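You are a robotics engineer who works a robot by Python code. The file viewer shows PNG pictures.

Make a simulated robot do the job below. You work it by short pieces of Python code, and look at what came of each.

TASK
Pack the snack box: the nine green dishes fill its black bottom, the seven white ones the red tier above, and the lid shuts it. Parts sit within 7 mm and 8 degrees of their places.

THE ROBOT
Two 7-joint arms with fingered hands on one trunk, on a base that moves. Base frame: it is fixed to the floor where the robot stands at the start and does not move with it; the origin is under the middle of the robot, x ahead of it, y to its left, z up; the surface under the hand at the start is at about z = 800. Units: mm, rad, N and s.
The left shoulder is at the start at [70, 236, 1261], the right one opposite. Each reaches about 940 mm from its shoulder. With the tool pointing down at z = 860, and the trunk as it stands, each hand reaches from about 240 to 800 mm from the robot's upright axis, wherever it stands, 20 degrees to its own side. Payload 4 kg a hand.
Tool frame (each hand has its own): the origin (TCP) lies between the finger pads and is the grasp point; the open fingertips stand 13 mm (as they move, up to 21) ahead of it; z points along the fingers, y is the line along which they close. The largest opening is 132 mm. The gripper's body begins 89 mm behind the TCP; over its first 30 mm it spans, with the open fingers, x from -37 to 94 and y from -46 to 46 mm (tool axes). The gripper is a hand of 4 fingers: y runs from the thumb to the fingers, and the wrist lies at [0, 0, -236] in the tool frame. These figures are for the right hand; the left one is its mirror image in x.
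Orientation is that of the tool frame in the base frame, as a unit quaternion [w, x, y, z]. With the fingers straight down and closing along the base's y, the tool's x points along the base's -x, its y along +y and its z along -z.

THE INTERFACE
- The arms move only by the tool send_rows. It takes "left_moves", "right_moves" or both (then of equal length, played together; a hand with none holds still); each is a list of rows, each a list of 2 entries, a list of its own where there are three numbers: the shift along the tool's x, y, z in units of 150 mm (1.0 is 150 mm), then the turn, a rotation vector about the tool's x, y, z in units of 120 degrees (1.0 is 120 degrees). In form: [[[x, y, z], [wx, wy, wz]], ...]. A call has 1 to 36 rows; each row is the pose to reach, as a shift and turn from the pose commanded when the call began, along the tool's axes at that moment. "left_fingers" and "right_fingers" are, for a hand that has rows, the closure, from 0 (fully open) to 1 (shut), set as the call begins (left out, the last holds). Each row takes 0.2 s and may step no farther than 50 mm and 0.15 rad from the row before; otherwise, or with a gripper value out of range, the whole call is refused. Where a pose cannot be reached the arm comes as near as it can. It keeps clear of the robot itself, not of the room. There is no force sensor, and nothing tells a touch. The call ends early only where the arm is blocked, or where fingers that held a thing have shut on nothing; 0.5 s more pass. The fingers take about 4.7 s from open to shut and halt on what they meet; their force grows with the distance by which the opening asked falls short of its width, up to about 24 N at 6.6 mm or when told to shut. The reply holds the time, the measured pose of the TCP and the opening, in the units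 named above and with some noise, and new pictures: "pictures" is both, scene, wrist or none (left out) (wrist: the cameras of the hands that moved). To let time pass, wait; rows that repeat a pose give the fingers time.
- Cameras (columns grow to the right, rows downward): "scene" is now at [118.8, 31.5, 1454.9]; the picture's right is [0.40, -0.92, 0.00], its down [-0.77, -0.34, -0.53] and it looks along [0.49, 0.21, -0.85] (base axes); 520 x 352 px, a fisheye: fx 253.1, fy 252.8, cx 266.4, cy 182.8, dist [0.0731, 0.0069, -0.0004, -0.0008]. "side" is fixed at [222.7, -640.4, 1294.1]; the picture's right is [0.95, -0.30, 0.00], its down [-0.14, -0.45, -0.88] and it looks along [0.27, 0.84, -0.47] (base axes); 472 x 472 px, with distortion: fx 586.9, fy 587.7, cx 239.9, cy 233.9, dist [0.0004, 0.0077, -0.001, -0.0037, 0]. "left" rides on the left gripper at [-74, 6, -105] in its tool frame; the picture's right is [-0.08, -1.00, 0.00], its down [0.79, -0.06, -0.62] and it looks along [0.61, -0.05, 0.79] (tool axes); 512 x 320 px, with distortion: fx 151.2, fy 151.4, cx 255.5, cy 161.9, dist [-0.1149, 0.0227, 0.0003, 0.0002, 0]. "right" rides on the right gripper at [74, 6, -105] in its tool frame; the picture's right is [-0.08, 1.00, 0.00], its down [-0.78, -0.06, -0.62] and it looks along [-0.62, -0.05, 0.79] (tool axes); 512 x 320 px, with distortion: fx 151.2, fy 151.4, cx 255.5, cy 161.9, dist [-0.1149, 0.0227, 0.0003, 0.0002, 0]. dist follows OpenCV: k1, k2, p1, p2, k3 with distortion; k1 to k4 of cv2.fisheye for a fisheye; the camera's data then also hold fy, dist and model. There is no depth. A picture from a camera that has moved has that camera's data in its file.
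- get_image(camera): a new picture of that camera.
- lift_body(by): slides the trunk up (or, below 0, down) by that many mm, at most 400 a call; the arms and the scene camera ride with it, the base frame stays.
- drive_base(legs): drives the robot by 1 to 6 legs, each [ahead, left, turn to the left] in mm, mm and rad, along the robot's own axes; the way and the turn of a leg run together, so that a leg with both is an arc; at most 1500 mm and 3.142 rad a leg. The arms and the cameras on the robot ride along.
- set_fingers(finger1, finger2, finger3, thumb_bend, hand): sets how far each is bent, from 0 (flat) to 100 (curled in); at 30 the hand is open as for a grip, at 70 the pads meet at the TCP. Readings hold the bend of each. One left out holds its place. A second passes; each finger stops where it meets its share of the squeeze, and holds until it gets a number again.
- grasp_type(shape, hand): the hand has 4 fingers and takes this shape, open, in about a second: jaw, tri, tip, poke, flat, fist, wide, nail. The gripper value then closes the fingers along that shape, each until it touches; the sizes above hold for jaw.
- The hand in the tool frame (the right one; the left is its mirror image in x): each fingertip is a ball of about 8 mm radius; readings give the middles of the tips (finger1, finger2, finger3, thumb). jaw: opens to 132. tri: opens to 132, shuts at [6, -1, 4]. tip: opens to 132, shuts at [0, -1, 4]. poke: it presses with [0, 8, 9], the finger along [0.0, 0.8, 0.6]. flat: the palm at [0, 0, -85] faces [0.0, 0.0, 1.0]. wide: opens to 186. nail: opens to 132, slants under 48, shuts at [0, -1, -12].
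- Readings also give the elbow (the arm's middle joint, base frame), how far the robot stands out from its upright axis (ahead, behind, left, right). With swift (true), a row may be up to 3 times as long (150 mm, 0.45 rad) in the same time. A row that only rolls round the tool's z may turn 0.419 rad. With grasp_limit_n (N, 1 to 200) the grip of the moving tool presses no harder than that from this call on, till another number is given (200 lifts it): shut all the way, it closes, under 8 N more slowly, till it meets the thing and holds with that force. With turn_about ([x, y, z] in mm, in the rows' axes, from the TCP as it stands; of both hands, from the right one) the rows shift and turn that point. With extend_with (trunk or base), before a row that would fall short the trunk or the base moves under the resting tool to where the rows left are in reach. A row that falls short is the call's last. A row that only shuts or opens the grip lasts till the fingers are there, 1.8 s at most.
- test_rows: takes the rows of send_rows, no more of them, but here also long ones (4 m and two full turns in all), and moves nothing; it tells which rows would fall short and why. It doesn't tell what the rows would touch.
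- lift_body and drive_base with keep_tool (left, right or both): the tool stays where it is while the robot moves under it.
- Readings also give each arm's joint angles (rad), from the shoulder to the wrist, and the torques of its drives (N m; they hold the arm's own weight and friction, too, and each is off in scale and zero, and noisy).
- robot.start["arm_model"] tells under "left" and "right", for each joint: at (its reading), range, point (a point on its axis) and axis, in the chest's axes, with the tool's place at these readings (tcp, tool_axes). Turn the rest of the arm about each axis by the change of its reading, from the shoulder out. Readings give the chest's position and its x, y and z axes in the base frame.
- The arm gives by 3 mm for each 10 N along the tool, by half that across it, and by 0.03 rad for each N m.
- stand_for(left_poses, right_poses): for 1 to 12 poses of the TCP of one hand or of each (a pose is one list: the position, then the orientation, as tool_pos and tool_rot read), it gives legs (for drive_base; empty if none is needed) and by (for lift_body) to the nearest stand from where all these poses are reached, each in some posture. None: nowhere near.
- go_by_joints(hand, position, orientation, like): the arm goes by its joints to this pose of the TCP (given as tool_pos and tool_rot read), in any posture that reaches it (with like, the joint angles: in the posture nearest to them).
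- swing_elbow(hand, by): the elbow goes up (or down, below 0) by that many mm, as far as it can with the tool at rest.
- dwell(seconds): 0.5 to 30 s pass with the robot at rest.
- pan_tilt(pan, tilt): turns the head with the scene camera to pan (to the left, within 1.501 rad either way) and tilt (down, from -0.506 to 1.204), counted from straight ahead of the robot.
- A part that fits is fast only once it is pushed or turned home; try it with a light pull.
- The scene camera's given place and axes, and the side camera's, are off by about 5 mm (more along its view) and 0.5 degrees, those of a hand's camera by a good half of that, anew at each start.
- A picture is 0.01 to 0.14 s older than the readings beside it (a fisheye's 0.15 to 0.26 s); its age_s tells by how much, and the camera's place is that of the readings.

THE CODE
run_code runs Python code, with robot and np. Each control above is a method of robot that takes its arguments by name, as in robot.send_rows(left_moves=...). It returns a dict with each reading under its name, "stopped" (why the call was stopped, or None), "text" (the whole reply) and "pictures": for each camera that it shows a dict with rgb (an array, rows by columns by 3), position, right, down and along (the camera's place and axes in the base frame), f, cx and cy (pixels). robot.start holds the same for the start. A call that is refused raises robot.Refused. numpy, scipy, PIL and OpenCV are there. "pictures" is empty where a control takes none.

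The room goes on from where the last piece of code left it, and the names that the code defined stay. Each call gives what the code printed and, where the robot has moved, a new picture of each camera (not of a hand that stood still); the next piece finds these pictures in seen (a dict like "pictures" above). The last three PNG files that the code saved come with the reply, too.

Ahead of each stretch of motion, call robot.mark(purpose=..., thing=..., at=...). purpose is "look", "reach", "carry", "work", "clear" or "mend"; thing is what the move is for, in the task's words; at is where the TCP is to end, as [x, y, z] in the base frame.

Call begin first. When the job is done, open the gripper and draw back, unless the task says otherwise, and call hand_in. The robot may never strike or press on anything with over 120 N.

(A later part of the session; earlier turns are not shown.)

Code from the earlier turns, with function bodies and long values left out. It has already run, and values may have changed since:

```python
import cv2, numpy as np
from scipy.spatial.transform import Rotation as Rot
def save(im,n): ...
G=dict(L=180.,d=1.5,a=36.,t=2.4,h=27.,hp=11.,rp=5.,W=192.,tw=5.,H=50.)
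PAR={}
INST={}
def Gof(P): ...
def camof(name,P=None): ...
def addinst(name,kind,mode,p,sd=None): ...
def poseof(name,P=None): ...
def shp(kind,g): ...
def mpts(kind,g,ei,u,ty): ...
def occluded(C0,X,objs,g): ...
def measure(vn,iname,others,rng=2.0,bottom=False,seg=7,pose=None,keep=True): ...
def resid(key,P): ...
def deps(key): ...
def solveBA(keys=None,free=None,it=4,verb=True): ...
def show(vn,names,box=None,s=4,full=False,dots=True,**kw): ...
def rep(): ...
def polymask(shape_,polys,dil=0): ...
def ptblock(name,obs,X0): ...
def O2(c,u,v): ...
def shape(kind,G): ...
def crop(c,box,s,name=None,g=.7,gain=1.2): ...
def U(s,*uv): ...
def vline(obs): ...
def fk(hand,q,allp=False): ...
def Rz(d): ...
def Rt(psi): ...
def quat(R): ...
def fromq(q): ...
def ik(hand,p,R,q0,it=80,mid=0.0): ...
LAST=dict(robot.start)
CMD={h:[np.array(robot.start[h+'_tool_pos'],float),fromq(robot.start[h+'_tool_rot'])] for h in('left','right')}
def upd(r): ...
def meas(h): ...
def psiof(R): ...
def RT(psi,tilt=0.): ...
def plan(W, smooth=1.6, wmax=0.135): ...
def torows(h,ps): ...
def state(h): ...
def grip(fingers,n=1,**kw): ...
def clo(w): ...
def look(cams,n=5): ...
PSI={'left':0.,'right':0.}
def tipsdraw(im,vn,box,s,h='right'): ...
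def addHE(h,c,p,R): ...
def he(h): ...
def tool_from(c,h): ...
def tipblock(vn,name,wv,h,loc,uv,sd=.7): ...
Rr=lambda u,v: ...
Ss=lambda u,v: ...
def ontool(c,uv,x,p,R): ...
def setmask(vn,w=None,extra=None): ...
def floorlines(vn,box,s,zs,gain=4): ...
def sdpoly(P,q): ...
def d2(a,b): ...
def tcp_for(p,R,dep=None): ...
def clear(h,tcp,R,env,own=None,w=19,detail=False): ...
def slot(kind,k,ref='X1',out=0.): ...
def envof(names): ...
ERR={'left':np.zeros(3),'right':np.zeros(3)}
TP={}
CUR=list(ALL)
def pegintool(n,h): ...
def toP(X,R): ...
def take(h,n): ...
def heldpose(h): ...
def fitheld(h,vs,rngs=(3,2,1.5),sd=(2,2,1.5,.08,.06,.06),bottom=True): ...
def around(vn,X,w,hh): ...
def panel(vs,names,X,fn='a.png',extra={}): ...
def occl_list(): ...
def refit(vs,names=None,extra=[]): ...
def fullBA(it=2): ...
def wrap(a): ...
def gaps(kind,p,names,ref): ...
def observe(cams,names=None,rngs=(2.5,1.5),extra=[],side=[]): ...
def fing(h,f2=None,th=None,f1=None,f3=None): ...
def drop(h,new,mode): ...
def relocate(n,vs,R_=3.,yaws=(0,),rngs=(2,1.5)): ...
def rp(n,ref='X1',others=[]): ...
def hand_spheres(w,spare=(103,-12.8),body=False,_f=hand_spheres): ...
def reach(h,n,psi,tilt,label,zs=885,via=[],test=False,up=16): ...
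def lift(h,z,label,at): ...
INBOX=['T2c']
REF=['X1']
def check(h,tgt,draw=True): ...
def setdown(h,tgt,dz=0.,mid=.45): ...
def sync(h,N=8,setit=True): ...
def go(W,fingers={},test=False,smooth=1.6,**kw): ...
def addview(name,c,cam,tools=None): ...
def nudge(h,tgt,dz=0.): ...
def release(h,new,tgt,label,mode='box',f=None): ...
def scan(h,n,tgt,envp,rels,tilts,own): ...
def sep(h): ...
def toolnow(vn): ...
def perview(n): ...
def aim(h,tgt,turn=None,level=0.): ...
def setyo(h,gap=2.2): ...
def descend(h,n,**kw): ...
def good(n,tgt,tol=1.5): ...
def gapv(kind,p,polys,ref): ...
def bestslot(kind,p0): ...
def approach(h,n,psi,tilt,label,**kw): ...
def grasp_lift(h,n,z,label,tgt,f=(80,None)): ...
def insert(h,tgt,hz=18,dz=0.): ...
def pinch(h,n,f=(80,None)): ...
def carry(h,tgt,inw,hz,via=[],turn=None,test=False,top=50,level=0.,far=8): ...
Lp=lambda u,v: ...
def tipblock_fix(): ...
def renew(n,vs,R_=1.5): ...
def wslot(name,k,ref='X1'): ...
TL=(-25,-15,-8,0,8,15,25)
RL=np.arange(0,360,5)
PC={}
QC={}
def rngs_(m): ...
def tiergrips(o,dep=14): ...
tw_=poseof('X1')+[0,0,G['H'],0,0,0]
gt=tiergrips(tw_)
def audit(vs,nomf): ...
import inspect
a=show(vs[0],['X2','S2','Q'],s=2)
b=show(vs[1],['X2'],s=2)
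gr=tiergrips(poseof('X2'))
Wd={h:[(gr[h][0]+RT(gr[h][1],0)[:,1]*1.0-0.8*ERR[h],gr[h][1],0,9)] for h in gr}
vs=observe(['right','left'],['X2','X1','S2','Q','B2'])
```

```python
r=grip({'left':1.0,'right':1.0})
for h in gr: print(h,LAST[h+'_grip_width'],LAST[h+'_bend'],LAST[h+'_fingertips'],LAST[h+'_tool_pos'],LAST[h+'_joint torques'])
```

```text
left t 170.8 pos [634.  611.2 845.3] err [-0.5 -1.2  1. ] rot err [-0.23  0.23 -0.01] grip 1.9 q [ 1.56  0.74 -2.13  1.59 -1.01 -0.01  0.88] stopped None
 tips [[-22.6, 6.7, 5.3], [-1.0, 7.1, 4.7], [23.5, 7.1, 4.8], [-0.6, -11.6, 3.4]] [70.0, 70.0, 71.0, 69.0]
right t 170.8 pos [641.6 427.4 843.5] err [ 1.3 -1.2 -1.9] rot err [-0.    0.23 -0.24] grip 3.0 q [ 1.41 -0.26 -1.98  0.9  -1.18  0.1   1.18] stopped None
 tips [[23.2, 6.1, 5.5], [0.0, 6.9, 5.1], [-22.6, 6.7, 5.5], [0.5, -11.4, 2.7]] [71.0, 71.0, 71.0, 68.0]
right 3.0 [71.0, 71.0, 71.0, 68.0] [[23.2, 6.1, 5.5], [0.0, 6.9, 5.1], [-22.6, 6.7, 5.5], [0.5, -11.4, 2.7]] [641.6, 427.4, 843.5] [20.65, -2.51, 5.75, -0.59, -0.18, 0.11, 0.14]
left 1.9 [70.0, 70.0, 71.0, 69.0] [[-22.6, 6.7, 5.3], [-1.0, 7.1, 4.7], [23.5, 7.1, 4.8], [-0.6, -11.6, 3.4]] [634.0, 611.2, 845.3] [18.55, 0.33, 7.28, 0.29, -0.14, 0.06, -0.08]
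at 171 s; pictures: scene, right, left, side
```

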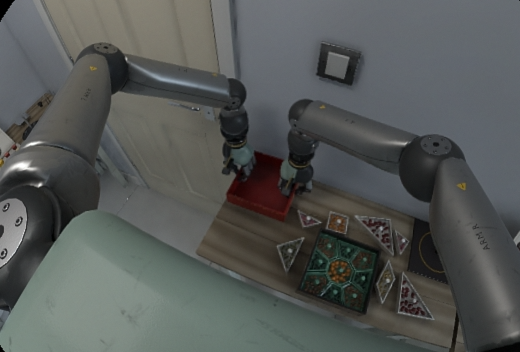

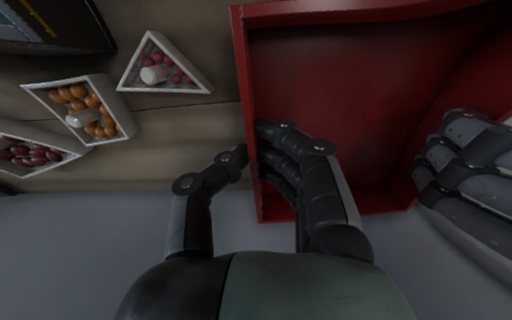

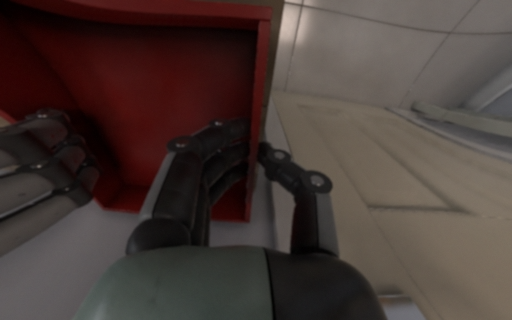

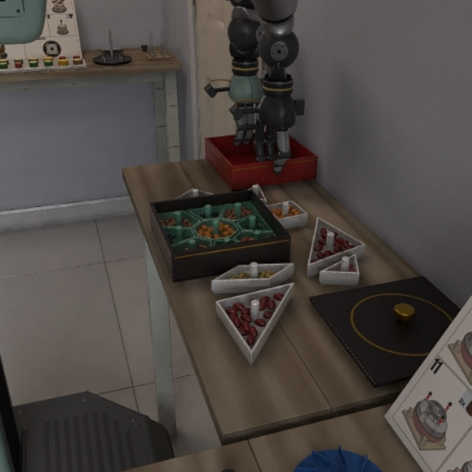

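```python
o0=poseof('X2').copy();C0={h:(CMD[h][0].copy(),PSI[h]) for h in CMD}
def tierW(L_):
    W={h:[] for h in C0}
    for pos,yaw,v in L_:
        d=yaw-np.degrees(o0[3]);Rz_=Rot.from_euler('z',d,degrees=True).as_matrix()
        for h in C0: W[h].append((np.array(pos,float)+Rz_@(C0[h][0]-o0[:3]),C0[h][1]+d,0,v))
    return W
robot.mark(purpose='carry',thing='red tier',at=gt['right'][0].round(1).tolist())
y0=np.degrees(o0[3])
go(tierW([(o0[:3]+[-1,0,12],y0,6),(o0[:3]+[-8,-4,68],y0,15)]))
for h in gr: print(h,LAST[h+'_grip_width'],LAST[h+'_bend'],LAST[h+'_fingertips'],LAST[h+'_joint torques'])
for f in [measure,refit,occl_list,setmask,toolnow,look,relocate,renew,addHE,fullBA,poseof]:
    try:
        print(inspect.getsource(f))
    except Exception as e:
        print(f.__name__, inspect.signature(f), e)
```

```text
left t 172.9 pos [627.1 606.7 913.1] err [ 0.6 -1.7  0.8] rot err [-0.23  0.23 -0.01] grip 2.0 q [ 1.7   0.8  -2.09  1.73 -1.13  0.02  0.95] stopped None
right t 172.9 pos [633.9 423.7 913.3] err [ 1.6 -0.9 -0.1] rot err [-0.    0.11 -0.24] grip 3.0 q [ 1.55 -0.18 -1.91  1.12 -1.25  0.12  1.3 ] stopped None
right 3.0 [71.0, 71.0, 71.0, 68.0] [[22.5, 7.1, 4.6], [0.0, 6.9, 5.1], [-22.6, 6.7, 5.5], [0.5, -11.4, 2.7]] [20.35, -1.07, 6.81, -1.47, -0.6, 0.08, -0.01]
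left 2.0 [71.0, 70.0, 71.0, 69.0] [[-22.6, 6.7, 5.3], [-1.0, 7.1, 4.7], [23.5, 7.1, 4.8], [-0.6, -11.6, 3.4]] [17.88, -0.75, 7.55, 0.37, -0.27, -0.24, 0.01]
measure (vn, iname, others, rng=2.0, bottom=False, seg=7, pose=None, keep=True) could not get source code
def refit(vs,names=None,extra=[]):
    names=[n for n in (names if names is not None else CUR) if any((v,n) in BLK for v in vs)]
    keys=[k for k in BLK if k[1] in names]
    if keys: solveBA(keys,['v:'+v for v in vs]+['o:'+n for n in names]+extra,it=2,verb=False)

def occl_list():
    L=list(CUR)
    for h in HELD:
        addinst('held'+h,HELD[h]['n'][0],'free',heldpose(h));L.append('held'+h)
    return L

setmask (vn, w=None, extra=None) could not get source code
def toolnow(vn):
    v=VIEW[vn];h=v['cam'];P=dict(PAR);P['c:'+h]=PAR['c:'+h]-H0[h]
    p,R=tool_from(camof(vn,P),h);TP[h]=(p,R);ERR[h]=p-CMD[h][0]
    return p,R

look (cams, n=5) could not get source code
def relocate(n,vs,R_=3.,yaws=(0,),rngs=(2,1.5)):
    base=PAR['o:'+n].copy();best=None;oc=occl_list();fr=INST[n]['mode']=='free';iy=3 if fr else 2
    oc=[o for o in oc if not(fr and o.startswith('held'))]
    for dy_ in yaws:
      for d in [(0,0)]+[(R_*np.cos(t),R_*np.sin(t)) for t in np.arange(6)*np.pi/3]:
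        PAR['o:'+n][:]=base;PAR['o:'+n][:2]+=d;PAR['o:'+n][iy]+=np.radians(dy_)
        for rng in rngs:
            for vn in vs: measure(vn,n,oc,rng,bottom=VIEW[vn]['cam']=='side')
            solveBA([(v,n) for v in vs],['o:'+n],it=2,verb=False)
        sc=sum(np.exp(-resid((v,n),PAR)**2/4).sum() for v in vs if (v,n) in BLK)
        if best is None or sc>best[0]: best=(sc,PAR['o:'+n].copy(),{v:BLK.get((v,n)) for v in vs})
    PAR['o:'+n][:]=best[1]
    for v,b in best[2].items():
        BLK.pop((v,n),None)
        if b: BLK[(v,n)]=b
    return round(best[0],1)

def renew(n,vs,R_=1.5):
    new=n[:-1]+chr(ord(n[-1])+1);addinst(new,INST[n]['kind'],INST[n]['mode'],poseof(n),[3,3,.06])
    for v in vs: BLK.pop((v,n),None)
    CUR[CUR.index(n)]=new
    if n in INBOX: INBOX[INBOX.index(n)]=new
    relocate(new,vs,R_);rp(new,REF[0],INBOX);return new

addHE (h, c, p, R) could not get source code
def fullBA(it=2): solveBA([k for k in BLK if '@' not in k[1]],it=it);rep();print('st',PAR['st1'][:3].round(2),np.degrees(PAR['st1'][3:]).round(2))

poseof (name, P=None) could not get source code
at 173 s; pictures: scene, right, left, side
```

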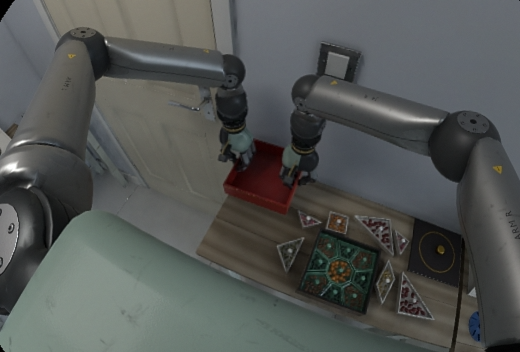

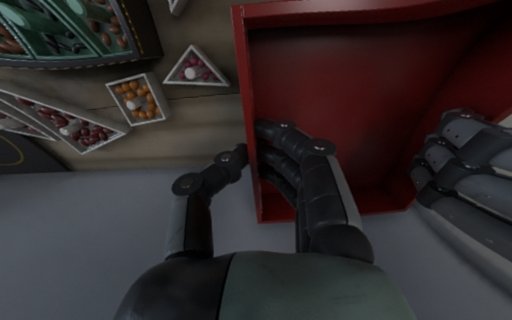

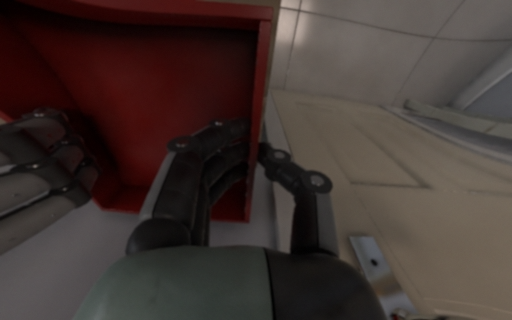

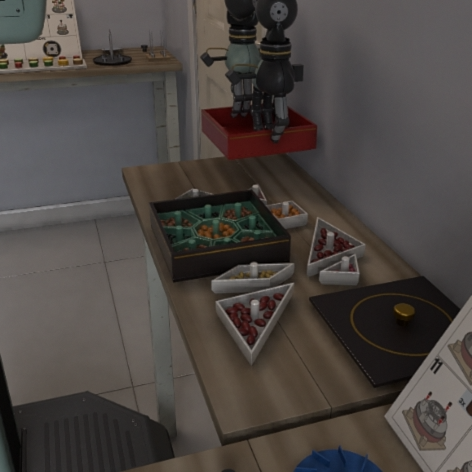

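```python
go(tierW([(tw_[:3]+[4,8,21],0.0,20),(tw_[:3]+[0,0,10],0.0,6)]))
for h in gr: print(h,LAST[h+'_grip_width'],LAST[h+'_bend'],LAST[h+'_fingertips'],LAST[h+'_joint torques'])
```

```text
left t 177.6 pos [455.  304.7 901.3] err [ 0.5 -3.8  0.8] rot err [-0.23  0.23  0.23] grip 2.0 q [ 1.59  0.09 -1.98  2.   -1.18 -0.15  1.88] stopped None
right t 177.6 pos [455.7 122.3 902.1] err [ 0.6 -2.4  0.5] rot err [-0.   -0.11  0.12] grip 2.6 q [ 1.6   0.78 -2.06  2.3  -1.19 -0.3   1.45] stopped None
right 2.6 [70.0, 71.0, 71.0, 68.0] [[22.5, 7.1, 4.6], [0.0, 6.9, 5.1], [-22.6, 6.7, 5.5], [0.5, -11.4, 2.7]] [14.8, -0.46, 4.85, 1.73, -0.9, 0.22, 0.05]
left 2.0 [71.0, 70.0, 71.0, 69.0] [[-22.6, 6.7, 5.3], [-1.0, 7.1, 4.7], [23.9, 7.4, 3.4], [-0.6, -11.6, 3.4]] [16.06, 0.42, 6.39, 1.55, -0.77, 0.27, -0.11]
at 178 s; pictures: scene, right, left, side
```

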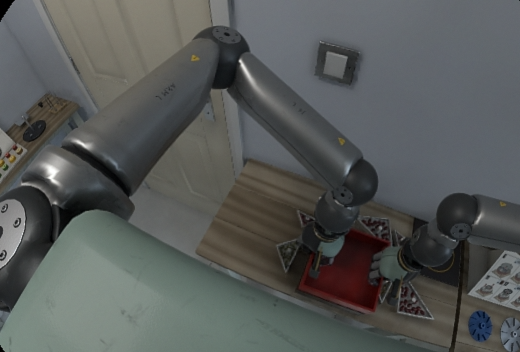

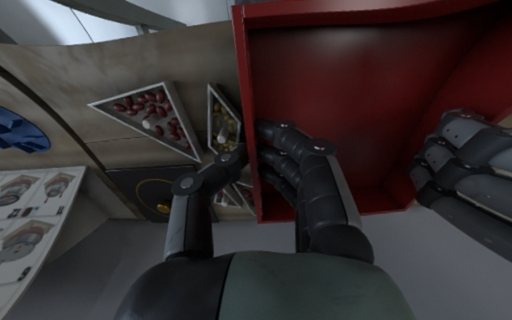

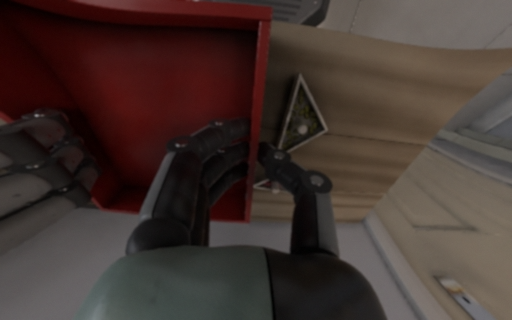

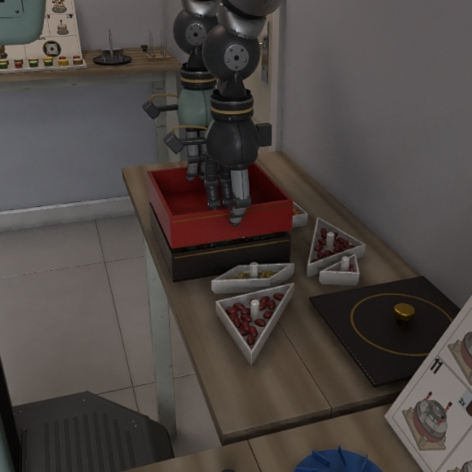

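```python
print(CUR,INST['X2'],INST['X1'],PAR['Z'])
GREENS=list(INBOX)
for n in GREENS+['X2','X1']:
    if n in CUR: CUR.remove(n)
WH=list(CUR);print(WH)
p=tw_.copy();p[:3]+=[0,-1.5,10]
addinst('X4','X','free',p);CUR.append('X4')
vs=observe(['right','left','side'],WH,rngs=(4,2.5,1.5))
print(relocate('X4',vs,2,rngs=(3,2,1.5)))
o=poseof('X4');print((o[:3]-tw_[:3]).round(2),np.degrees(o[3:]).round(2))
a=show(vs[0],CUR,s=2);b=show(vs[1],CUR,s=2)
save(np.vstack([a,b]),'a.png')
save(show(vs[2],['X4','X1'],box=(130,140,320,300),s=5,full=True),'b.png')
```

```text
['B1', 'B2', 'M', 'S1', 'S2', 'Q', 'R', 'X1', 'X2', 'T2d', 'P4c', 'T4c', 'T3c', 'P3c', 'Oc', 'P1c', 'T1c', 'P2c'] {'kind': 'X', 'mode': 'red'} {'kind': 'X', 'mode': 'table'} [799.48375736   7.13213241   4.06416072  50.26290439  57.3950368 ]
['B1', 'B2', 'M', 'S1', 'S2', 'Q', 'R']
right94 tool [454.7 120.7 901.9] err [-0.4 -4.   0.3] [-0.2  -0.12  0.03] view [-0.39 -0.68 -0.08] [-0.01 -0.04 -0.06]
left94 tool [453.5 304.4 902.6] err [-0.9 -4.1  2.1] [-0.31  0.24  0.13] view [-0.23  0.47 -1.11] [-0.    0.08 -0.01]
68.9
[-0.38 -1.92 10.88] [ 0.37 -0.47 -0.27]
at 178 s; pictures: a.png, b.png
```

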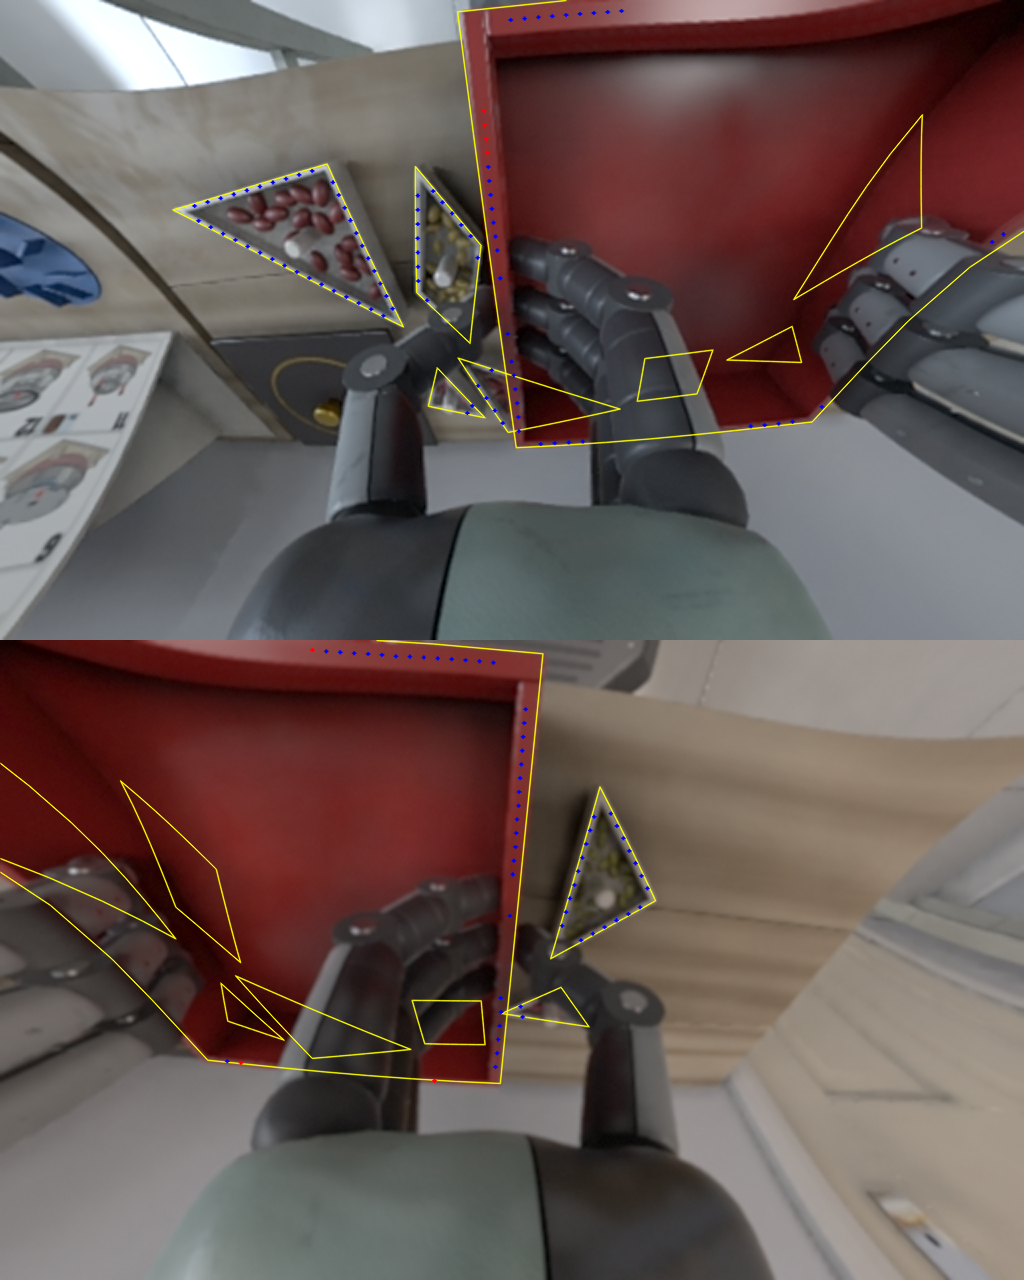

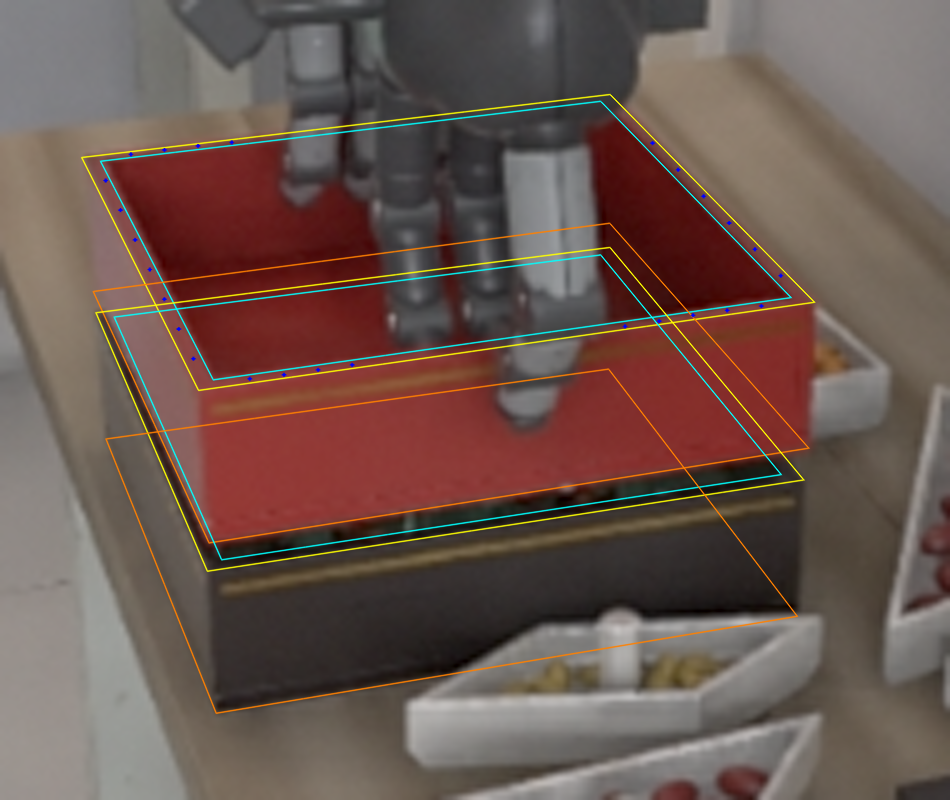

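```python
tc=tw_[:3]+[0.4,2.2,0];tyaw=-0.3
go(tierW([(tc+[0,0,4.6],tyaw,3)]),smooth=1)
def tiercheck(p,name):
    for n in list(CUR):
        if n.startswith('X'): CUR.remove(n)
    addinst(name,'X','free',p);CUR.append(name)
    vs=observe(['right','left','side','scene'],WH,rngs=(4,2.5,1.5))
    print(relocate(name,vs,1.5,rngs=(2,1.5)))
    o=poseof(name);print((o[:3]-tw_[:3]).round(2),np.degrees(o[3:]).round(2),'mid tools',((TP['left'][0]+TP['right'][0])/2-tw_[:3]).round(2))
    save(show(vs[2],[name,'X1'],box=(130,140,320,300),s=5,full=True),'b.png')
    save(show(vs[3],[name,'X1'],box=(270,200,440,330),s=6,full=True),'a.png')
    return vs
p=tw_.copy();p[2]+=5.5
vs=tiercheck(p,'X5')
```

```text
left t 178.7 pos [454.6 308.3 895.9] err [-0.7 -2.4  0.8] rot err [-0.   -0.23 -0.04] grip 2.0 q [ 1.58  0.09 -1.99  2.   -1.18 -0.17  1.87] stopped None
right t 178.7 pos [454.9 124.  895.4] err [-0.1 -2.9 -0.8] rot err [0.34 0.11 0.3 ] grip 2.6 q [ 1.58  0.77 -2.07  2.28 -1.18 -0.3   1.45] stopped None
right95 tool [453.9 123.5 895.9] err [-1.2 -3.4 -0.3] [0.05 0.03 0.21] view [ 0.35 -0.28  0.18] [ 0.01 -0.07 -0.07]
left95 tool [454.1 307.4 896.1] err [-1.3 -3.3  1. ] [ 0.15 -0.27 -0.04] view [-1.2  -1.31 -0.76] [-0.02  0.33  0.04]
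94.6
[-0.36  0.47  5.5 ] [-0.24 -0.12 -0.34] mid tools [-0.5   0.38 -3.98]
at 179 s; pictures: scene, right, left, side, b.png, a.png
```

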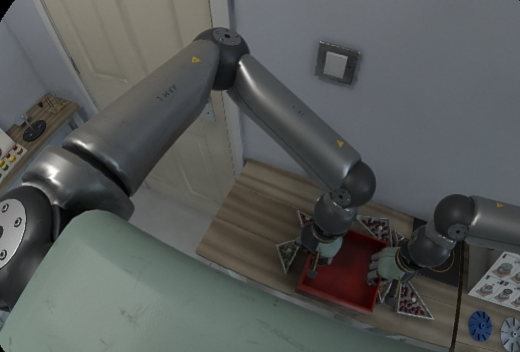

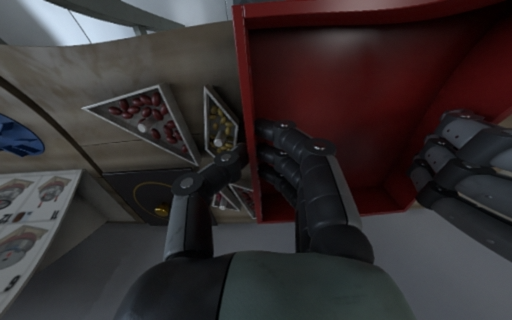

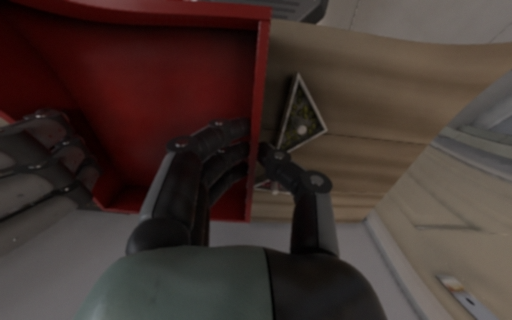

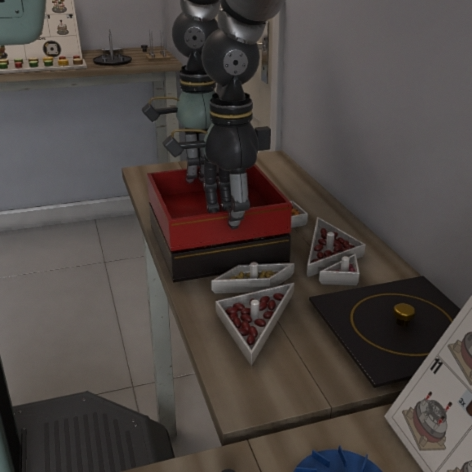

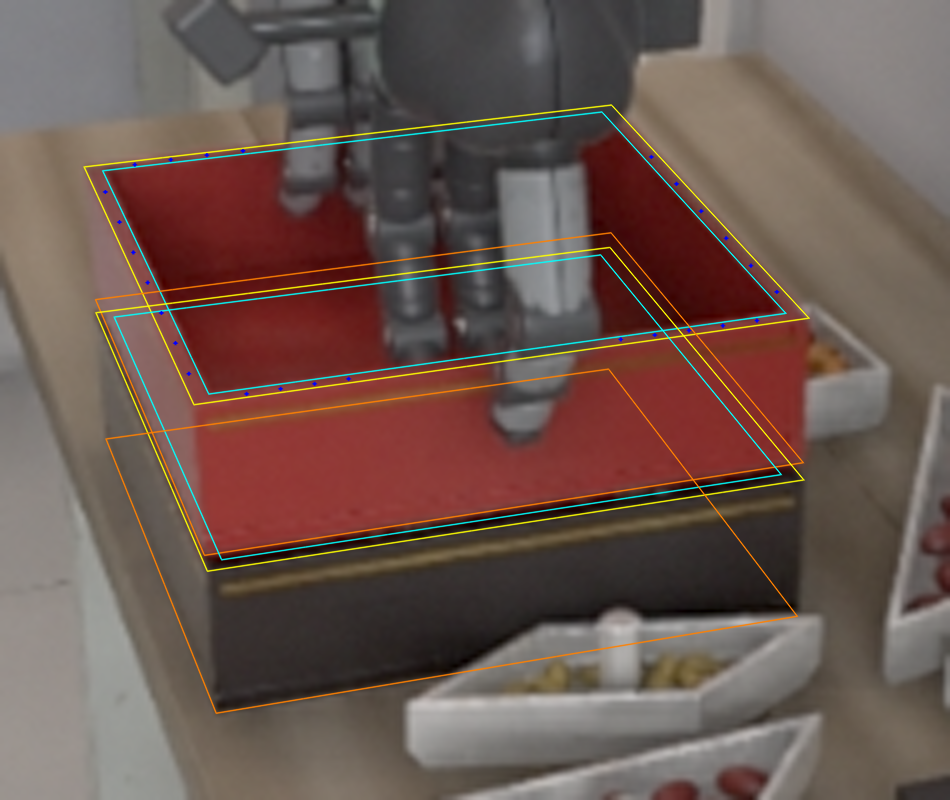

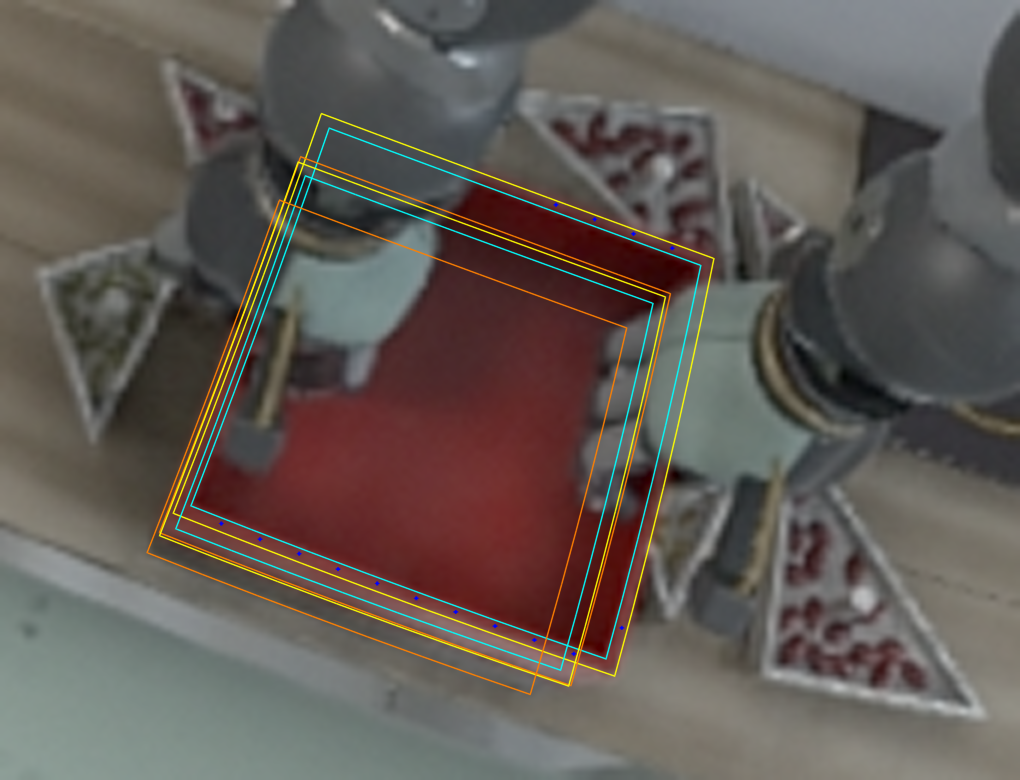

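```python
tc=tc+[0.3,-0.3,0];tyaw=-0.18
go(tierW([(tc+[0,0,-1.4],tyaw,2)]),smooth=1)
for h in gr: print(h,LAST[h+'_grip_width'],LAST[h+'_bend'],LAST[h+'_fingertips'],LAST[h+'_joint torques'])
p=tw_.copy();p[2]+=1
vs=tiercheck(p,'X6')
```

```text
left t 179.7 pos [456.5 307.3 891. ] err [ 1.1 -3.1  1.9] rot err [-0.   -0.11 -0.16] grip 2.2 q [ 1.57  0.09 -2.    1.98 -1.18 -0.17  1.86] stopped None
right t 179.7 pos [456.4 125.2 890.4] err [ 0.9 -1.4  0.2] rot err [ 0.34 -0.    0.18] grip 2.3 q [ 1.57  0.77 -2.07  2.27 -1.17 -0.31  1.43] stopped None
right 2.3 [71.0, 71.0, 71.0, 68.0] [[23.0, 6.5, 4.8], [0.0, 6.9, 5.1], [-22.6, 6.7, 5.5], [0.5, -11.4, 2.7]] [13.59, 0.05, 5.05, 1.86, -0.49, 0.14, 0.06]
left 2.2 [71.0, 70.0, 71.0, 69.0] [[-23.4, 6.5, 4.3], [-1.0, 7.1, 4.7], [23.9, 7.4, 3.4], [-0.6, -11.6, 3.4]] [14.88, 0.63, 6.09, 1.43, -0.46, 0.07, -0.14]
right96 tool [454.9 123.4 891. ] err [-0.6 -3.2  0.8] [ 0.03 -0.06  0.16] view [ 1.   -0.12  0.25] [ 0.02 -0.04 -0.07]
left96 tool [454.7 307.1 892.2] err [-0.8 -3.4  3. ] [-0.01  0.07 -0.11] view [-0.7  -1.05 -1.17] [0.02 0.18 0.04]
90.4
[0.5  0.35 0.97] [-0.02 -0.05  0.02] mid tools [ 0.32  0.16 -8.44]
at 180 s; pictures: scene, right, left, side, b.png, a.png
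```

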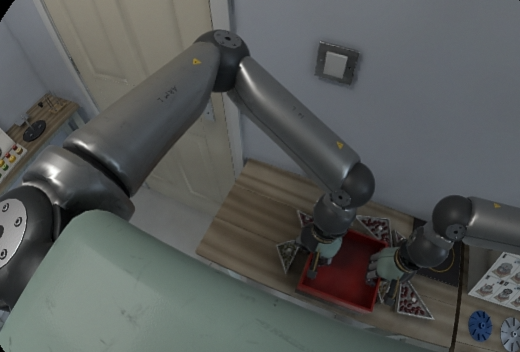

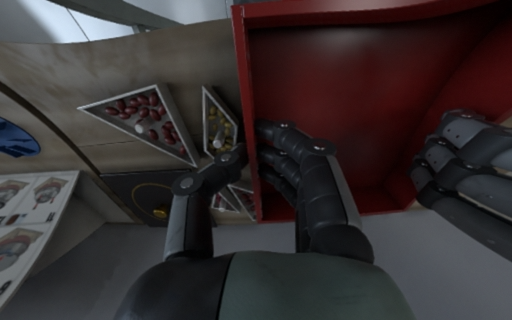

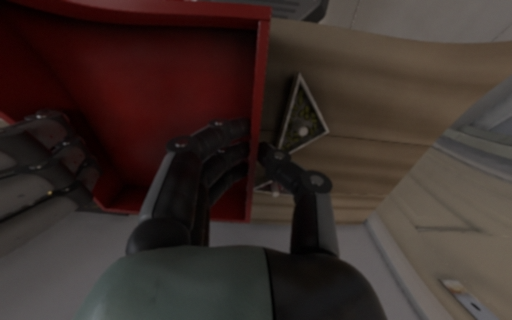

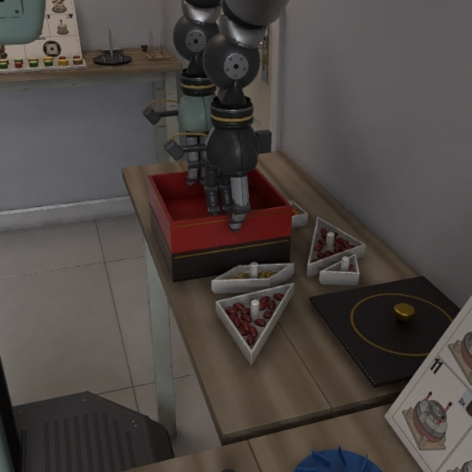

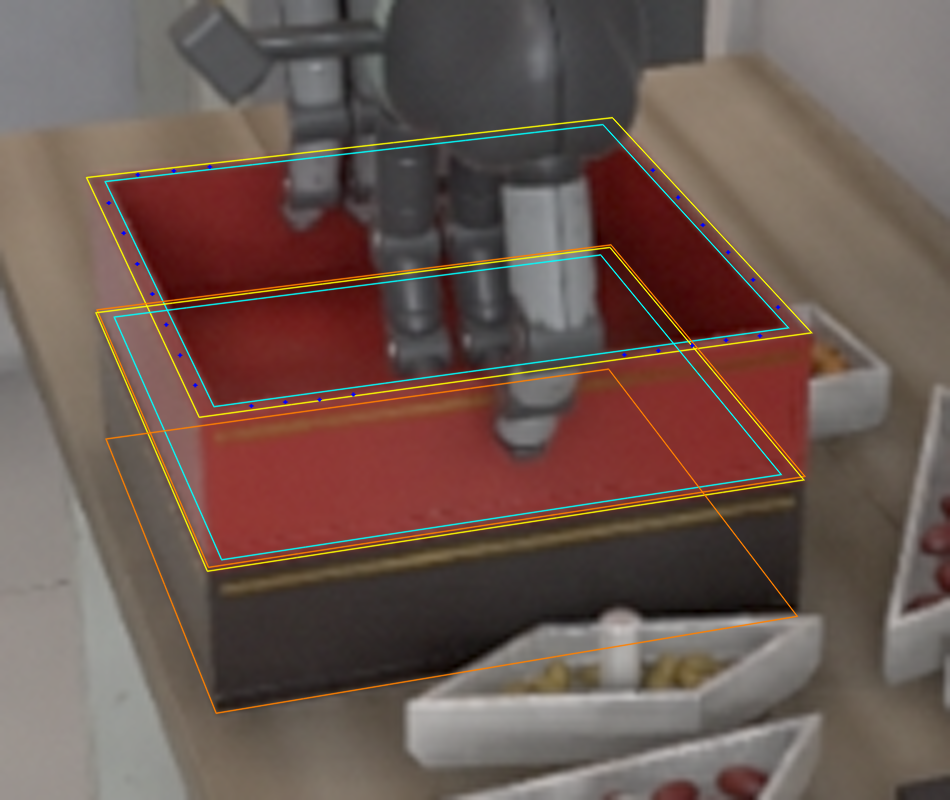

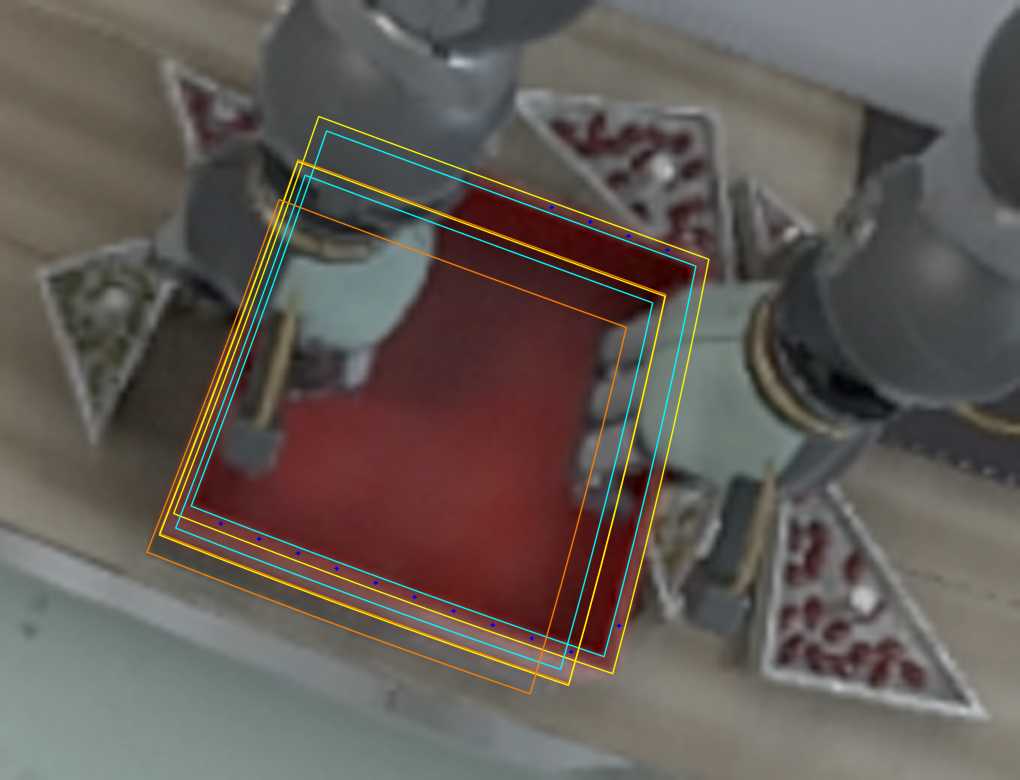

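```python
ims=[robot.get_image(camera='side') for i in range(8)]
im=np.mean([(r['pictures']['side']['rgb'] if 'pictures' in r else r['rgb']).astype(float) for r in ims],0)
import cv2
c=im[195:290,140:305];c=np.clip((c/255)**0.6*300,0,255).astype(np.uint8)
save(cv2.resize(c,None,fx=7,fy=7,interpolation=cv2.INTER_CUBIC),'a.png')
```

```text
at 180 s; pictures: a.png
```

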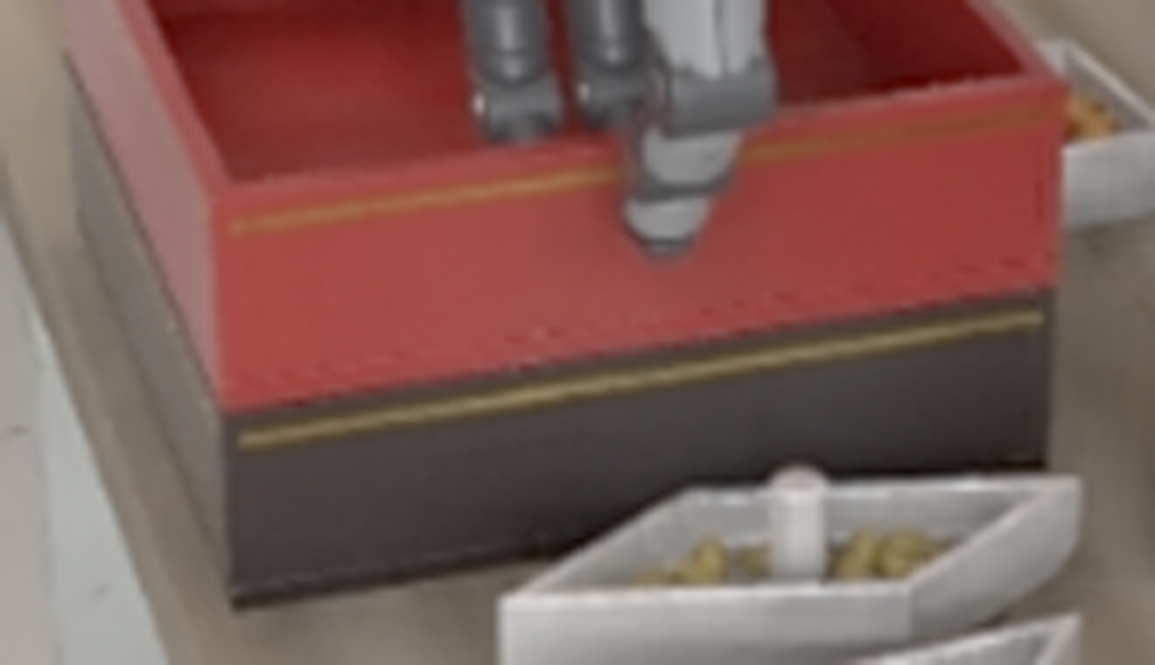

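```python
o=poseof('X6');PAR['Z'][3]=o[2]-PAR['Z'][0]-G['H'] if 'H' in G else 51.2;PAR['Z'][4]=PAR['Z'][3]+PAR['Z'][1]
print(G,PAR['Z'])
CUR.remove('X6');addinst('X3','X','redon',o,[2,2,.02]);CUR.append('X3');REF[0]='X3';INBOX.clear()
print(relocate('X3',vs,1),poseof('X3').round(3))
print(PC['Ba'].shape if hasattr(PC['Ba'],'shape') else type(PC['Ba']),QC[('B1','left')].shape)
pairs=[('M','M'),('S2','Si'),('S2','Sw'),('Q','Q'),('S1','Sw'),('S1','Si'),('B2','Ba'),('B1','Bb'),('R','R')]
for n,s in pairs:
    for h in ('left','right'):
        A=np.minimum(QC[(n,h)],PC[s])
        idx=np.argwhere(A>2.0)
        best={}
        for i,j in idx:
            if abs(TL[j])<=8: best.setdefault(RL[i],[]).append((TL[j],round(A[i,j],1)))
        print(n,s,h,{int(k):max(v,key=lambda x:x[1]-abs(x[0])*.2) for k,v in best.items()}.__repr__().replace('np.float64',''))
```

```text
{'L': np.float64(179.76227977858574), 'd': np.float64(1.144560931357274), 'a': np.float64(37.928325545261046), 't': np.float64(2.699999705598552), 'h': np.float64(23.174845678083944), 'hp': 13.7, 'rp': 5.6, 'W': np.float64(192.06144962407146), 'tw': np.float64(5.499999957550829), 'H': np.float64(50.262904392504986), 'cb': np.float64(2.2334469070276115)} [799.48375736   7.13213241   4.06416072  51.2284174   58.36054981]
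89.2 [454.952 215.454 900.975  -0.001   0.      0.   ]
(72, 7) (72, 7)
M M left {185: (-8, (2.3)), 355: (8, (2.3))}
M M right {185: (-8, (2.3)), 355: (8, (2.3))}
S2 Si left {0: (0, (2.1)), 30: (-8, (2.2)), 35: (-8, (2.1))}
S2 Si right {0: (0, (2.1)), 30: (-8, (2.2)), 35: (-8, (2.1))}
S2 Sw left {0: (0, (3.7)), 5: (0, (3.2)), 355: (8, (2.3))}
S2 Sw right {0: (0, (3.7)), 5: (0, (3.2)), 355: (8, (2.3))}
Q Q left {0: (0, (2.1)), 30: (-8, (2.9)), 35: (-8, (2.4)), 40: (-8, (2.4)), 45: (-8, (2.1)), 55: (8, (3.2)), 60: (8, (5.8)), 210: (-8, (2.4)), 215: (-8, (2.4)), 220: (-8, (2.4)), 225: (-8, (4.7)), 230: (0, (6.8)), 235: (0, (8.1)), 240: (0, (8.0)), 245: (0, (6.7)), 250: (0, (5.6)), 255: (0, (4.8)), 260: (0, (4.2)), 265: (0, (3.9)), 270: (-8, (3.7)), 275: (-8, (2.8))}
Q Q right {0: (0, (2.1)), 30: (-8, (2.9)), 35: (-8, (2.4)), 40: (-8, (2.4)), 45: (-8, (2.1)), 55: (8, (3.2)), 60: (8, (5.8)), 210: (-8, (2.4)), 215: (-8, (2.4)), 220: (-8, (2.4)), 225: (-8, (4.7)), 230: (0, (6.8)), 235: (0, (8.1)), 240: (0, (8.0)), 245: (0, (6.7)), 250: (0, (5.6)), 255: (0, (4.8)), 260: (0, (4.2)), 265: (0, (3.9)), 270: (-8, (3.7)), 275: (-8, (2.8))}
S1 Sw left {0: (0, (3.7)), 5: (0, (3.2)), 10: (-8, (2.5)), 170: (8, (2.5)), 175: (8, (3.1)), 180: (8, (2.4)), 185: (0, (3.4)), 190: (8, (2.5)), 350: (-8, (2.8)), 355: (0, (3.4))}
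S1 Sw right {0: (0, (3.7)), 5: (0, (3.2)), 10: (-8, (2.5)), 170: (8, (2.5)), 175: (8, (3.1)), 180: (8, (2.4)), 185: (0, (3.4)), 190: (8, (2.5)), 350: (-8, (2.8)), 355: (0, (3.4))}
S1 Si left {0: (0, (2.1)), 30: (-8, (2.2)), 35: (-8, (2.1)), 145: (8, (2.1)), 150: (8, (2.8)), 180: (0, (2.1))}
S1 Si right {0: (0, (2.1)), 30: (-8, (2.2)), 35: (-8, (2.1)), 145: (8, (2.1)), 150: (8, (2.8)), 180: (0, (2.1))}
B2 Ba left {0: (0, (2.1)), 30: (-8, (2.9)), 35: (-8, (2.4)), 40: (-8, (2.4)), 45: (-8, (2.8)), 50: (-8, (2.7)), 150: (8, (2.4)), 180: (0, (2.1)), 195: (-8, (5.5)), 200: (-8, (4.9)), 205: (-8, (3.9)), 210: (-8, (2.9)), 220: (8, (2.1)), 335: (0, (2.1)), 340: (0, (3.3)), 345: (0, (3.9))}
B2 Ba right {0: (0, (2.1)), 50: (-8, (2.5)), 150: (8, (2.4)), 180: (0, (2.1)), 195: (-8, (5.5)), 200: (-8, (4.9)), 205: (-8, (3.9)), 210: (-8, (2.9)), 220: (8, (2.3)), 335: (0, (2.1)), 340: (0, (3.3)), 345: (0, (3.9))}
B1 Bb left {0: (0, (2.1)), 30: (-8, (2.9)), 35: (-8, (2.4)), 40: (-8, (2.4)), 45: (-8, (2.8)), 50: (-8, (2.7)), 130: (8, (2.7)), 135: (8, (2.8)), 140: (8, (2.4)), 145: (8, (2.4)), 150: (8, (2.9)), 180: (0, (2.1)), 195: (-8, (5.5)), 200: (-8, (4.9)), 205: (-8, (3.9)), 210: (-8, (2.9)), 220: (8, (2.3)), 320: (-8, (2.3)), 330: (8, (2.9)), 335: (8, (3.9)), 340: (8, (4.9)), 345: (0, (3.9))}
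B1 Bb right {0: (0, (2.1)), 30: (-8, (2.9)), 35: (-8, (2.4)), 40: (-8, (2.4)), 45: (-8, (2.8)), 50: (-8, (2.7)), 130: (8, (2.7)), 135: (8, (2.8)), 140: (8, (2.4)), 145: (8, (2.4)), 150: (8, (2.9)), 180: (0, (2.1)), 195: (-8, (5.5)), 200: (-8, (4.9)), 205: (-8, (3.9)), 210: (-8, (2.9)), 220: (8, (2.3)), 320: (-8, (2.3)), 330: (8, (2.9)), 335: (8, (3.9)), 340: (8, (4.9)), 345: (0, (3.9))}
R R left {65: (0, (2.6)), 70: (0, (4.5)), 75: (0, (6.5)), 80: (0, (8.6)), 85: (0, (10.7)), 90: (0, (12.6)), 95: (0, (11.4)), 100: (8, (10.4)), 105: (8, (7.7)), 110: (8, (5.0)), 280: (-8, (4.9)), 285: (-8, (5.0)), 290: (-8, (5.7)), 295: (0, (2.6)), 300: (-8, (2.2))}
R R right {65: (0, (2.6)), 70: (0, (4.5)), 75: (0, (6.5)), 80: (0, (8.6)), 85: (0, (10.7)), 90: (0, (12.6)), 95: (0, (11.4)), 100: (8, (10.4)), 105: (8, (7.7)), 110: (8, (5.0)), 280: (-8, (4.9)), 285: (-8, (5.0)), 290: (-8, (5.7)), 295: (0, (2.6)), 300: (-8, (2.2))}
at 180 s; pictures: none, as the robot has not moved
```

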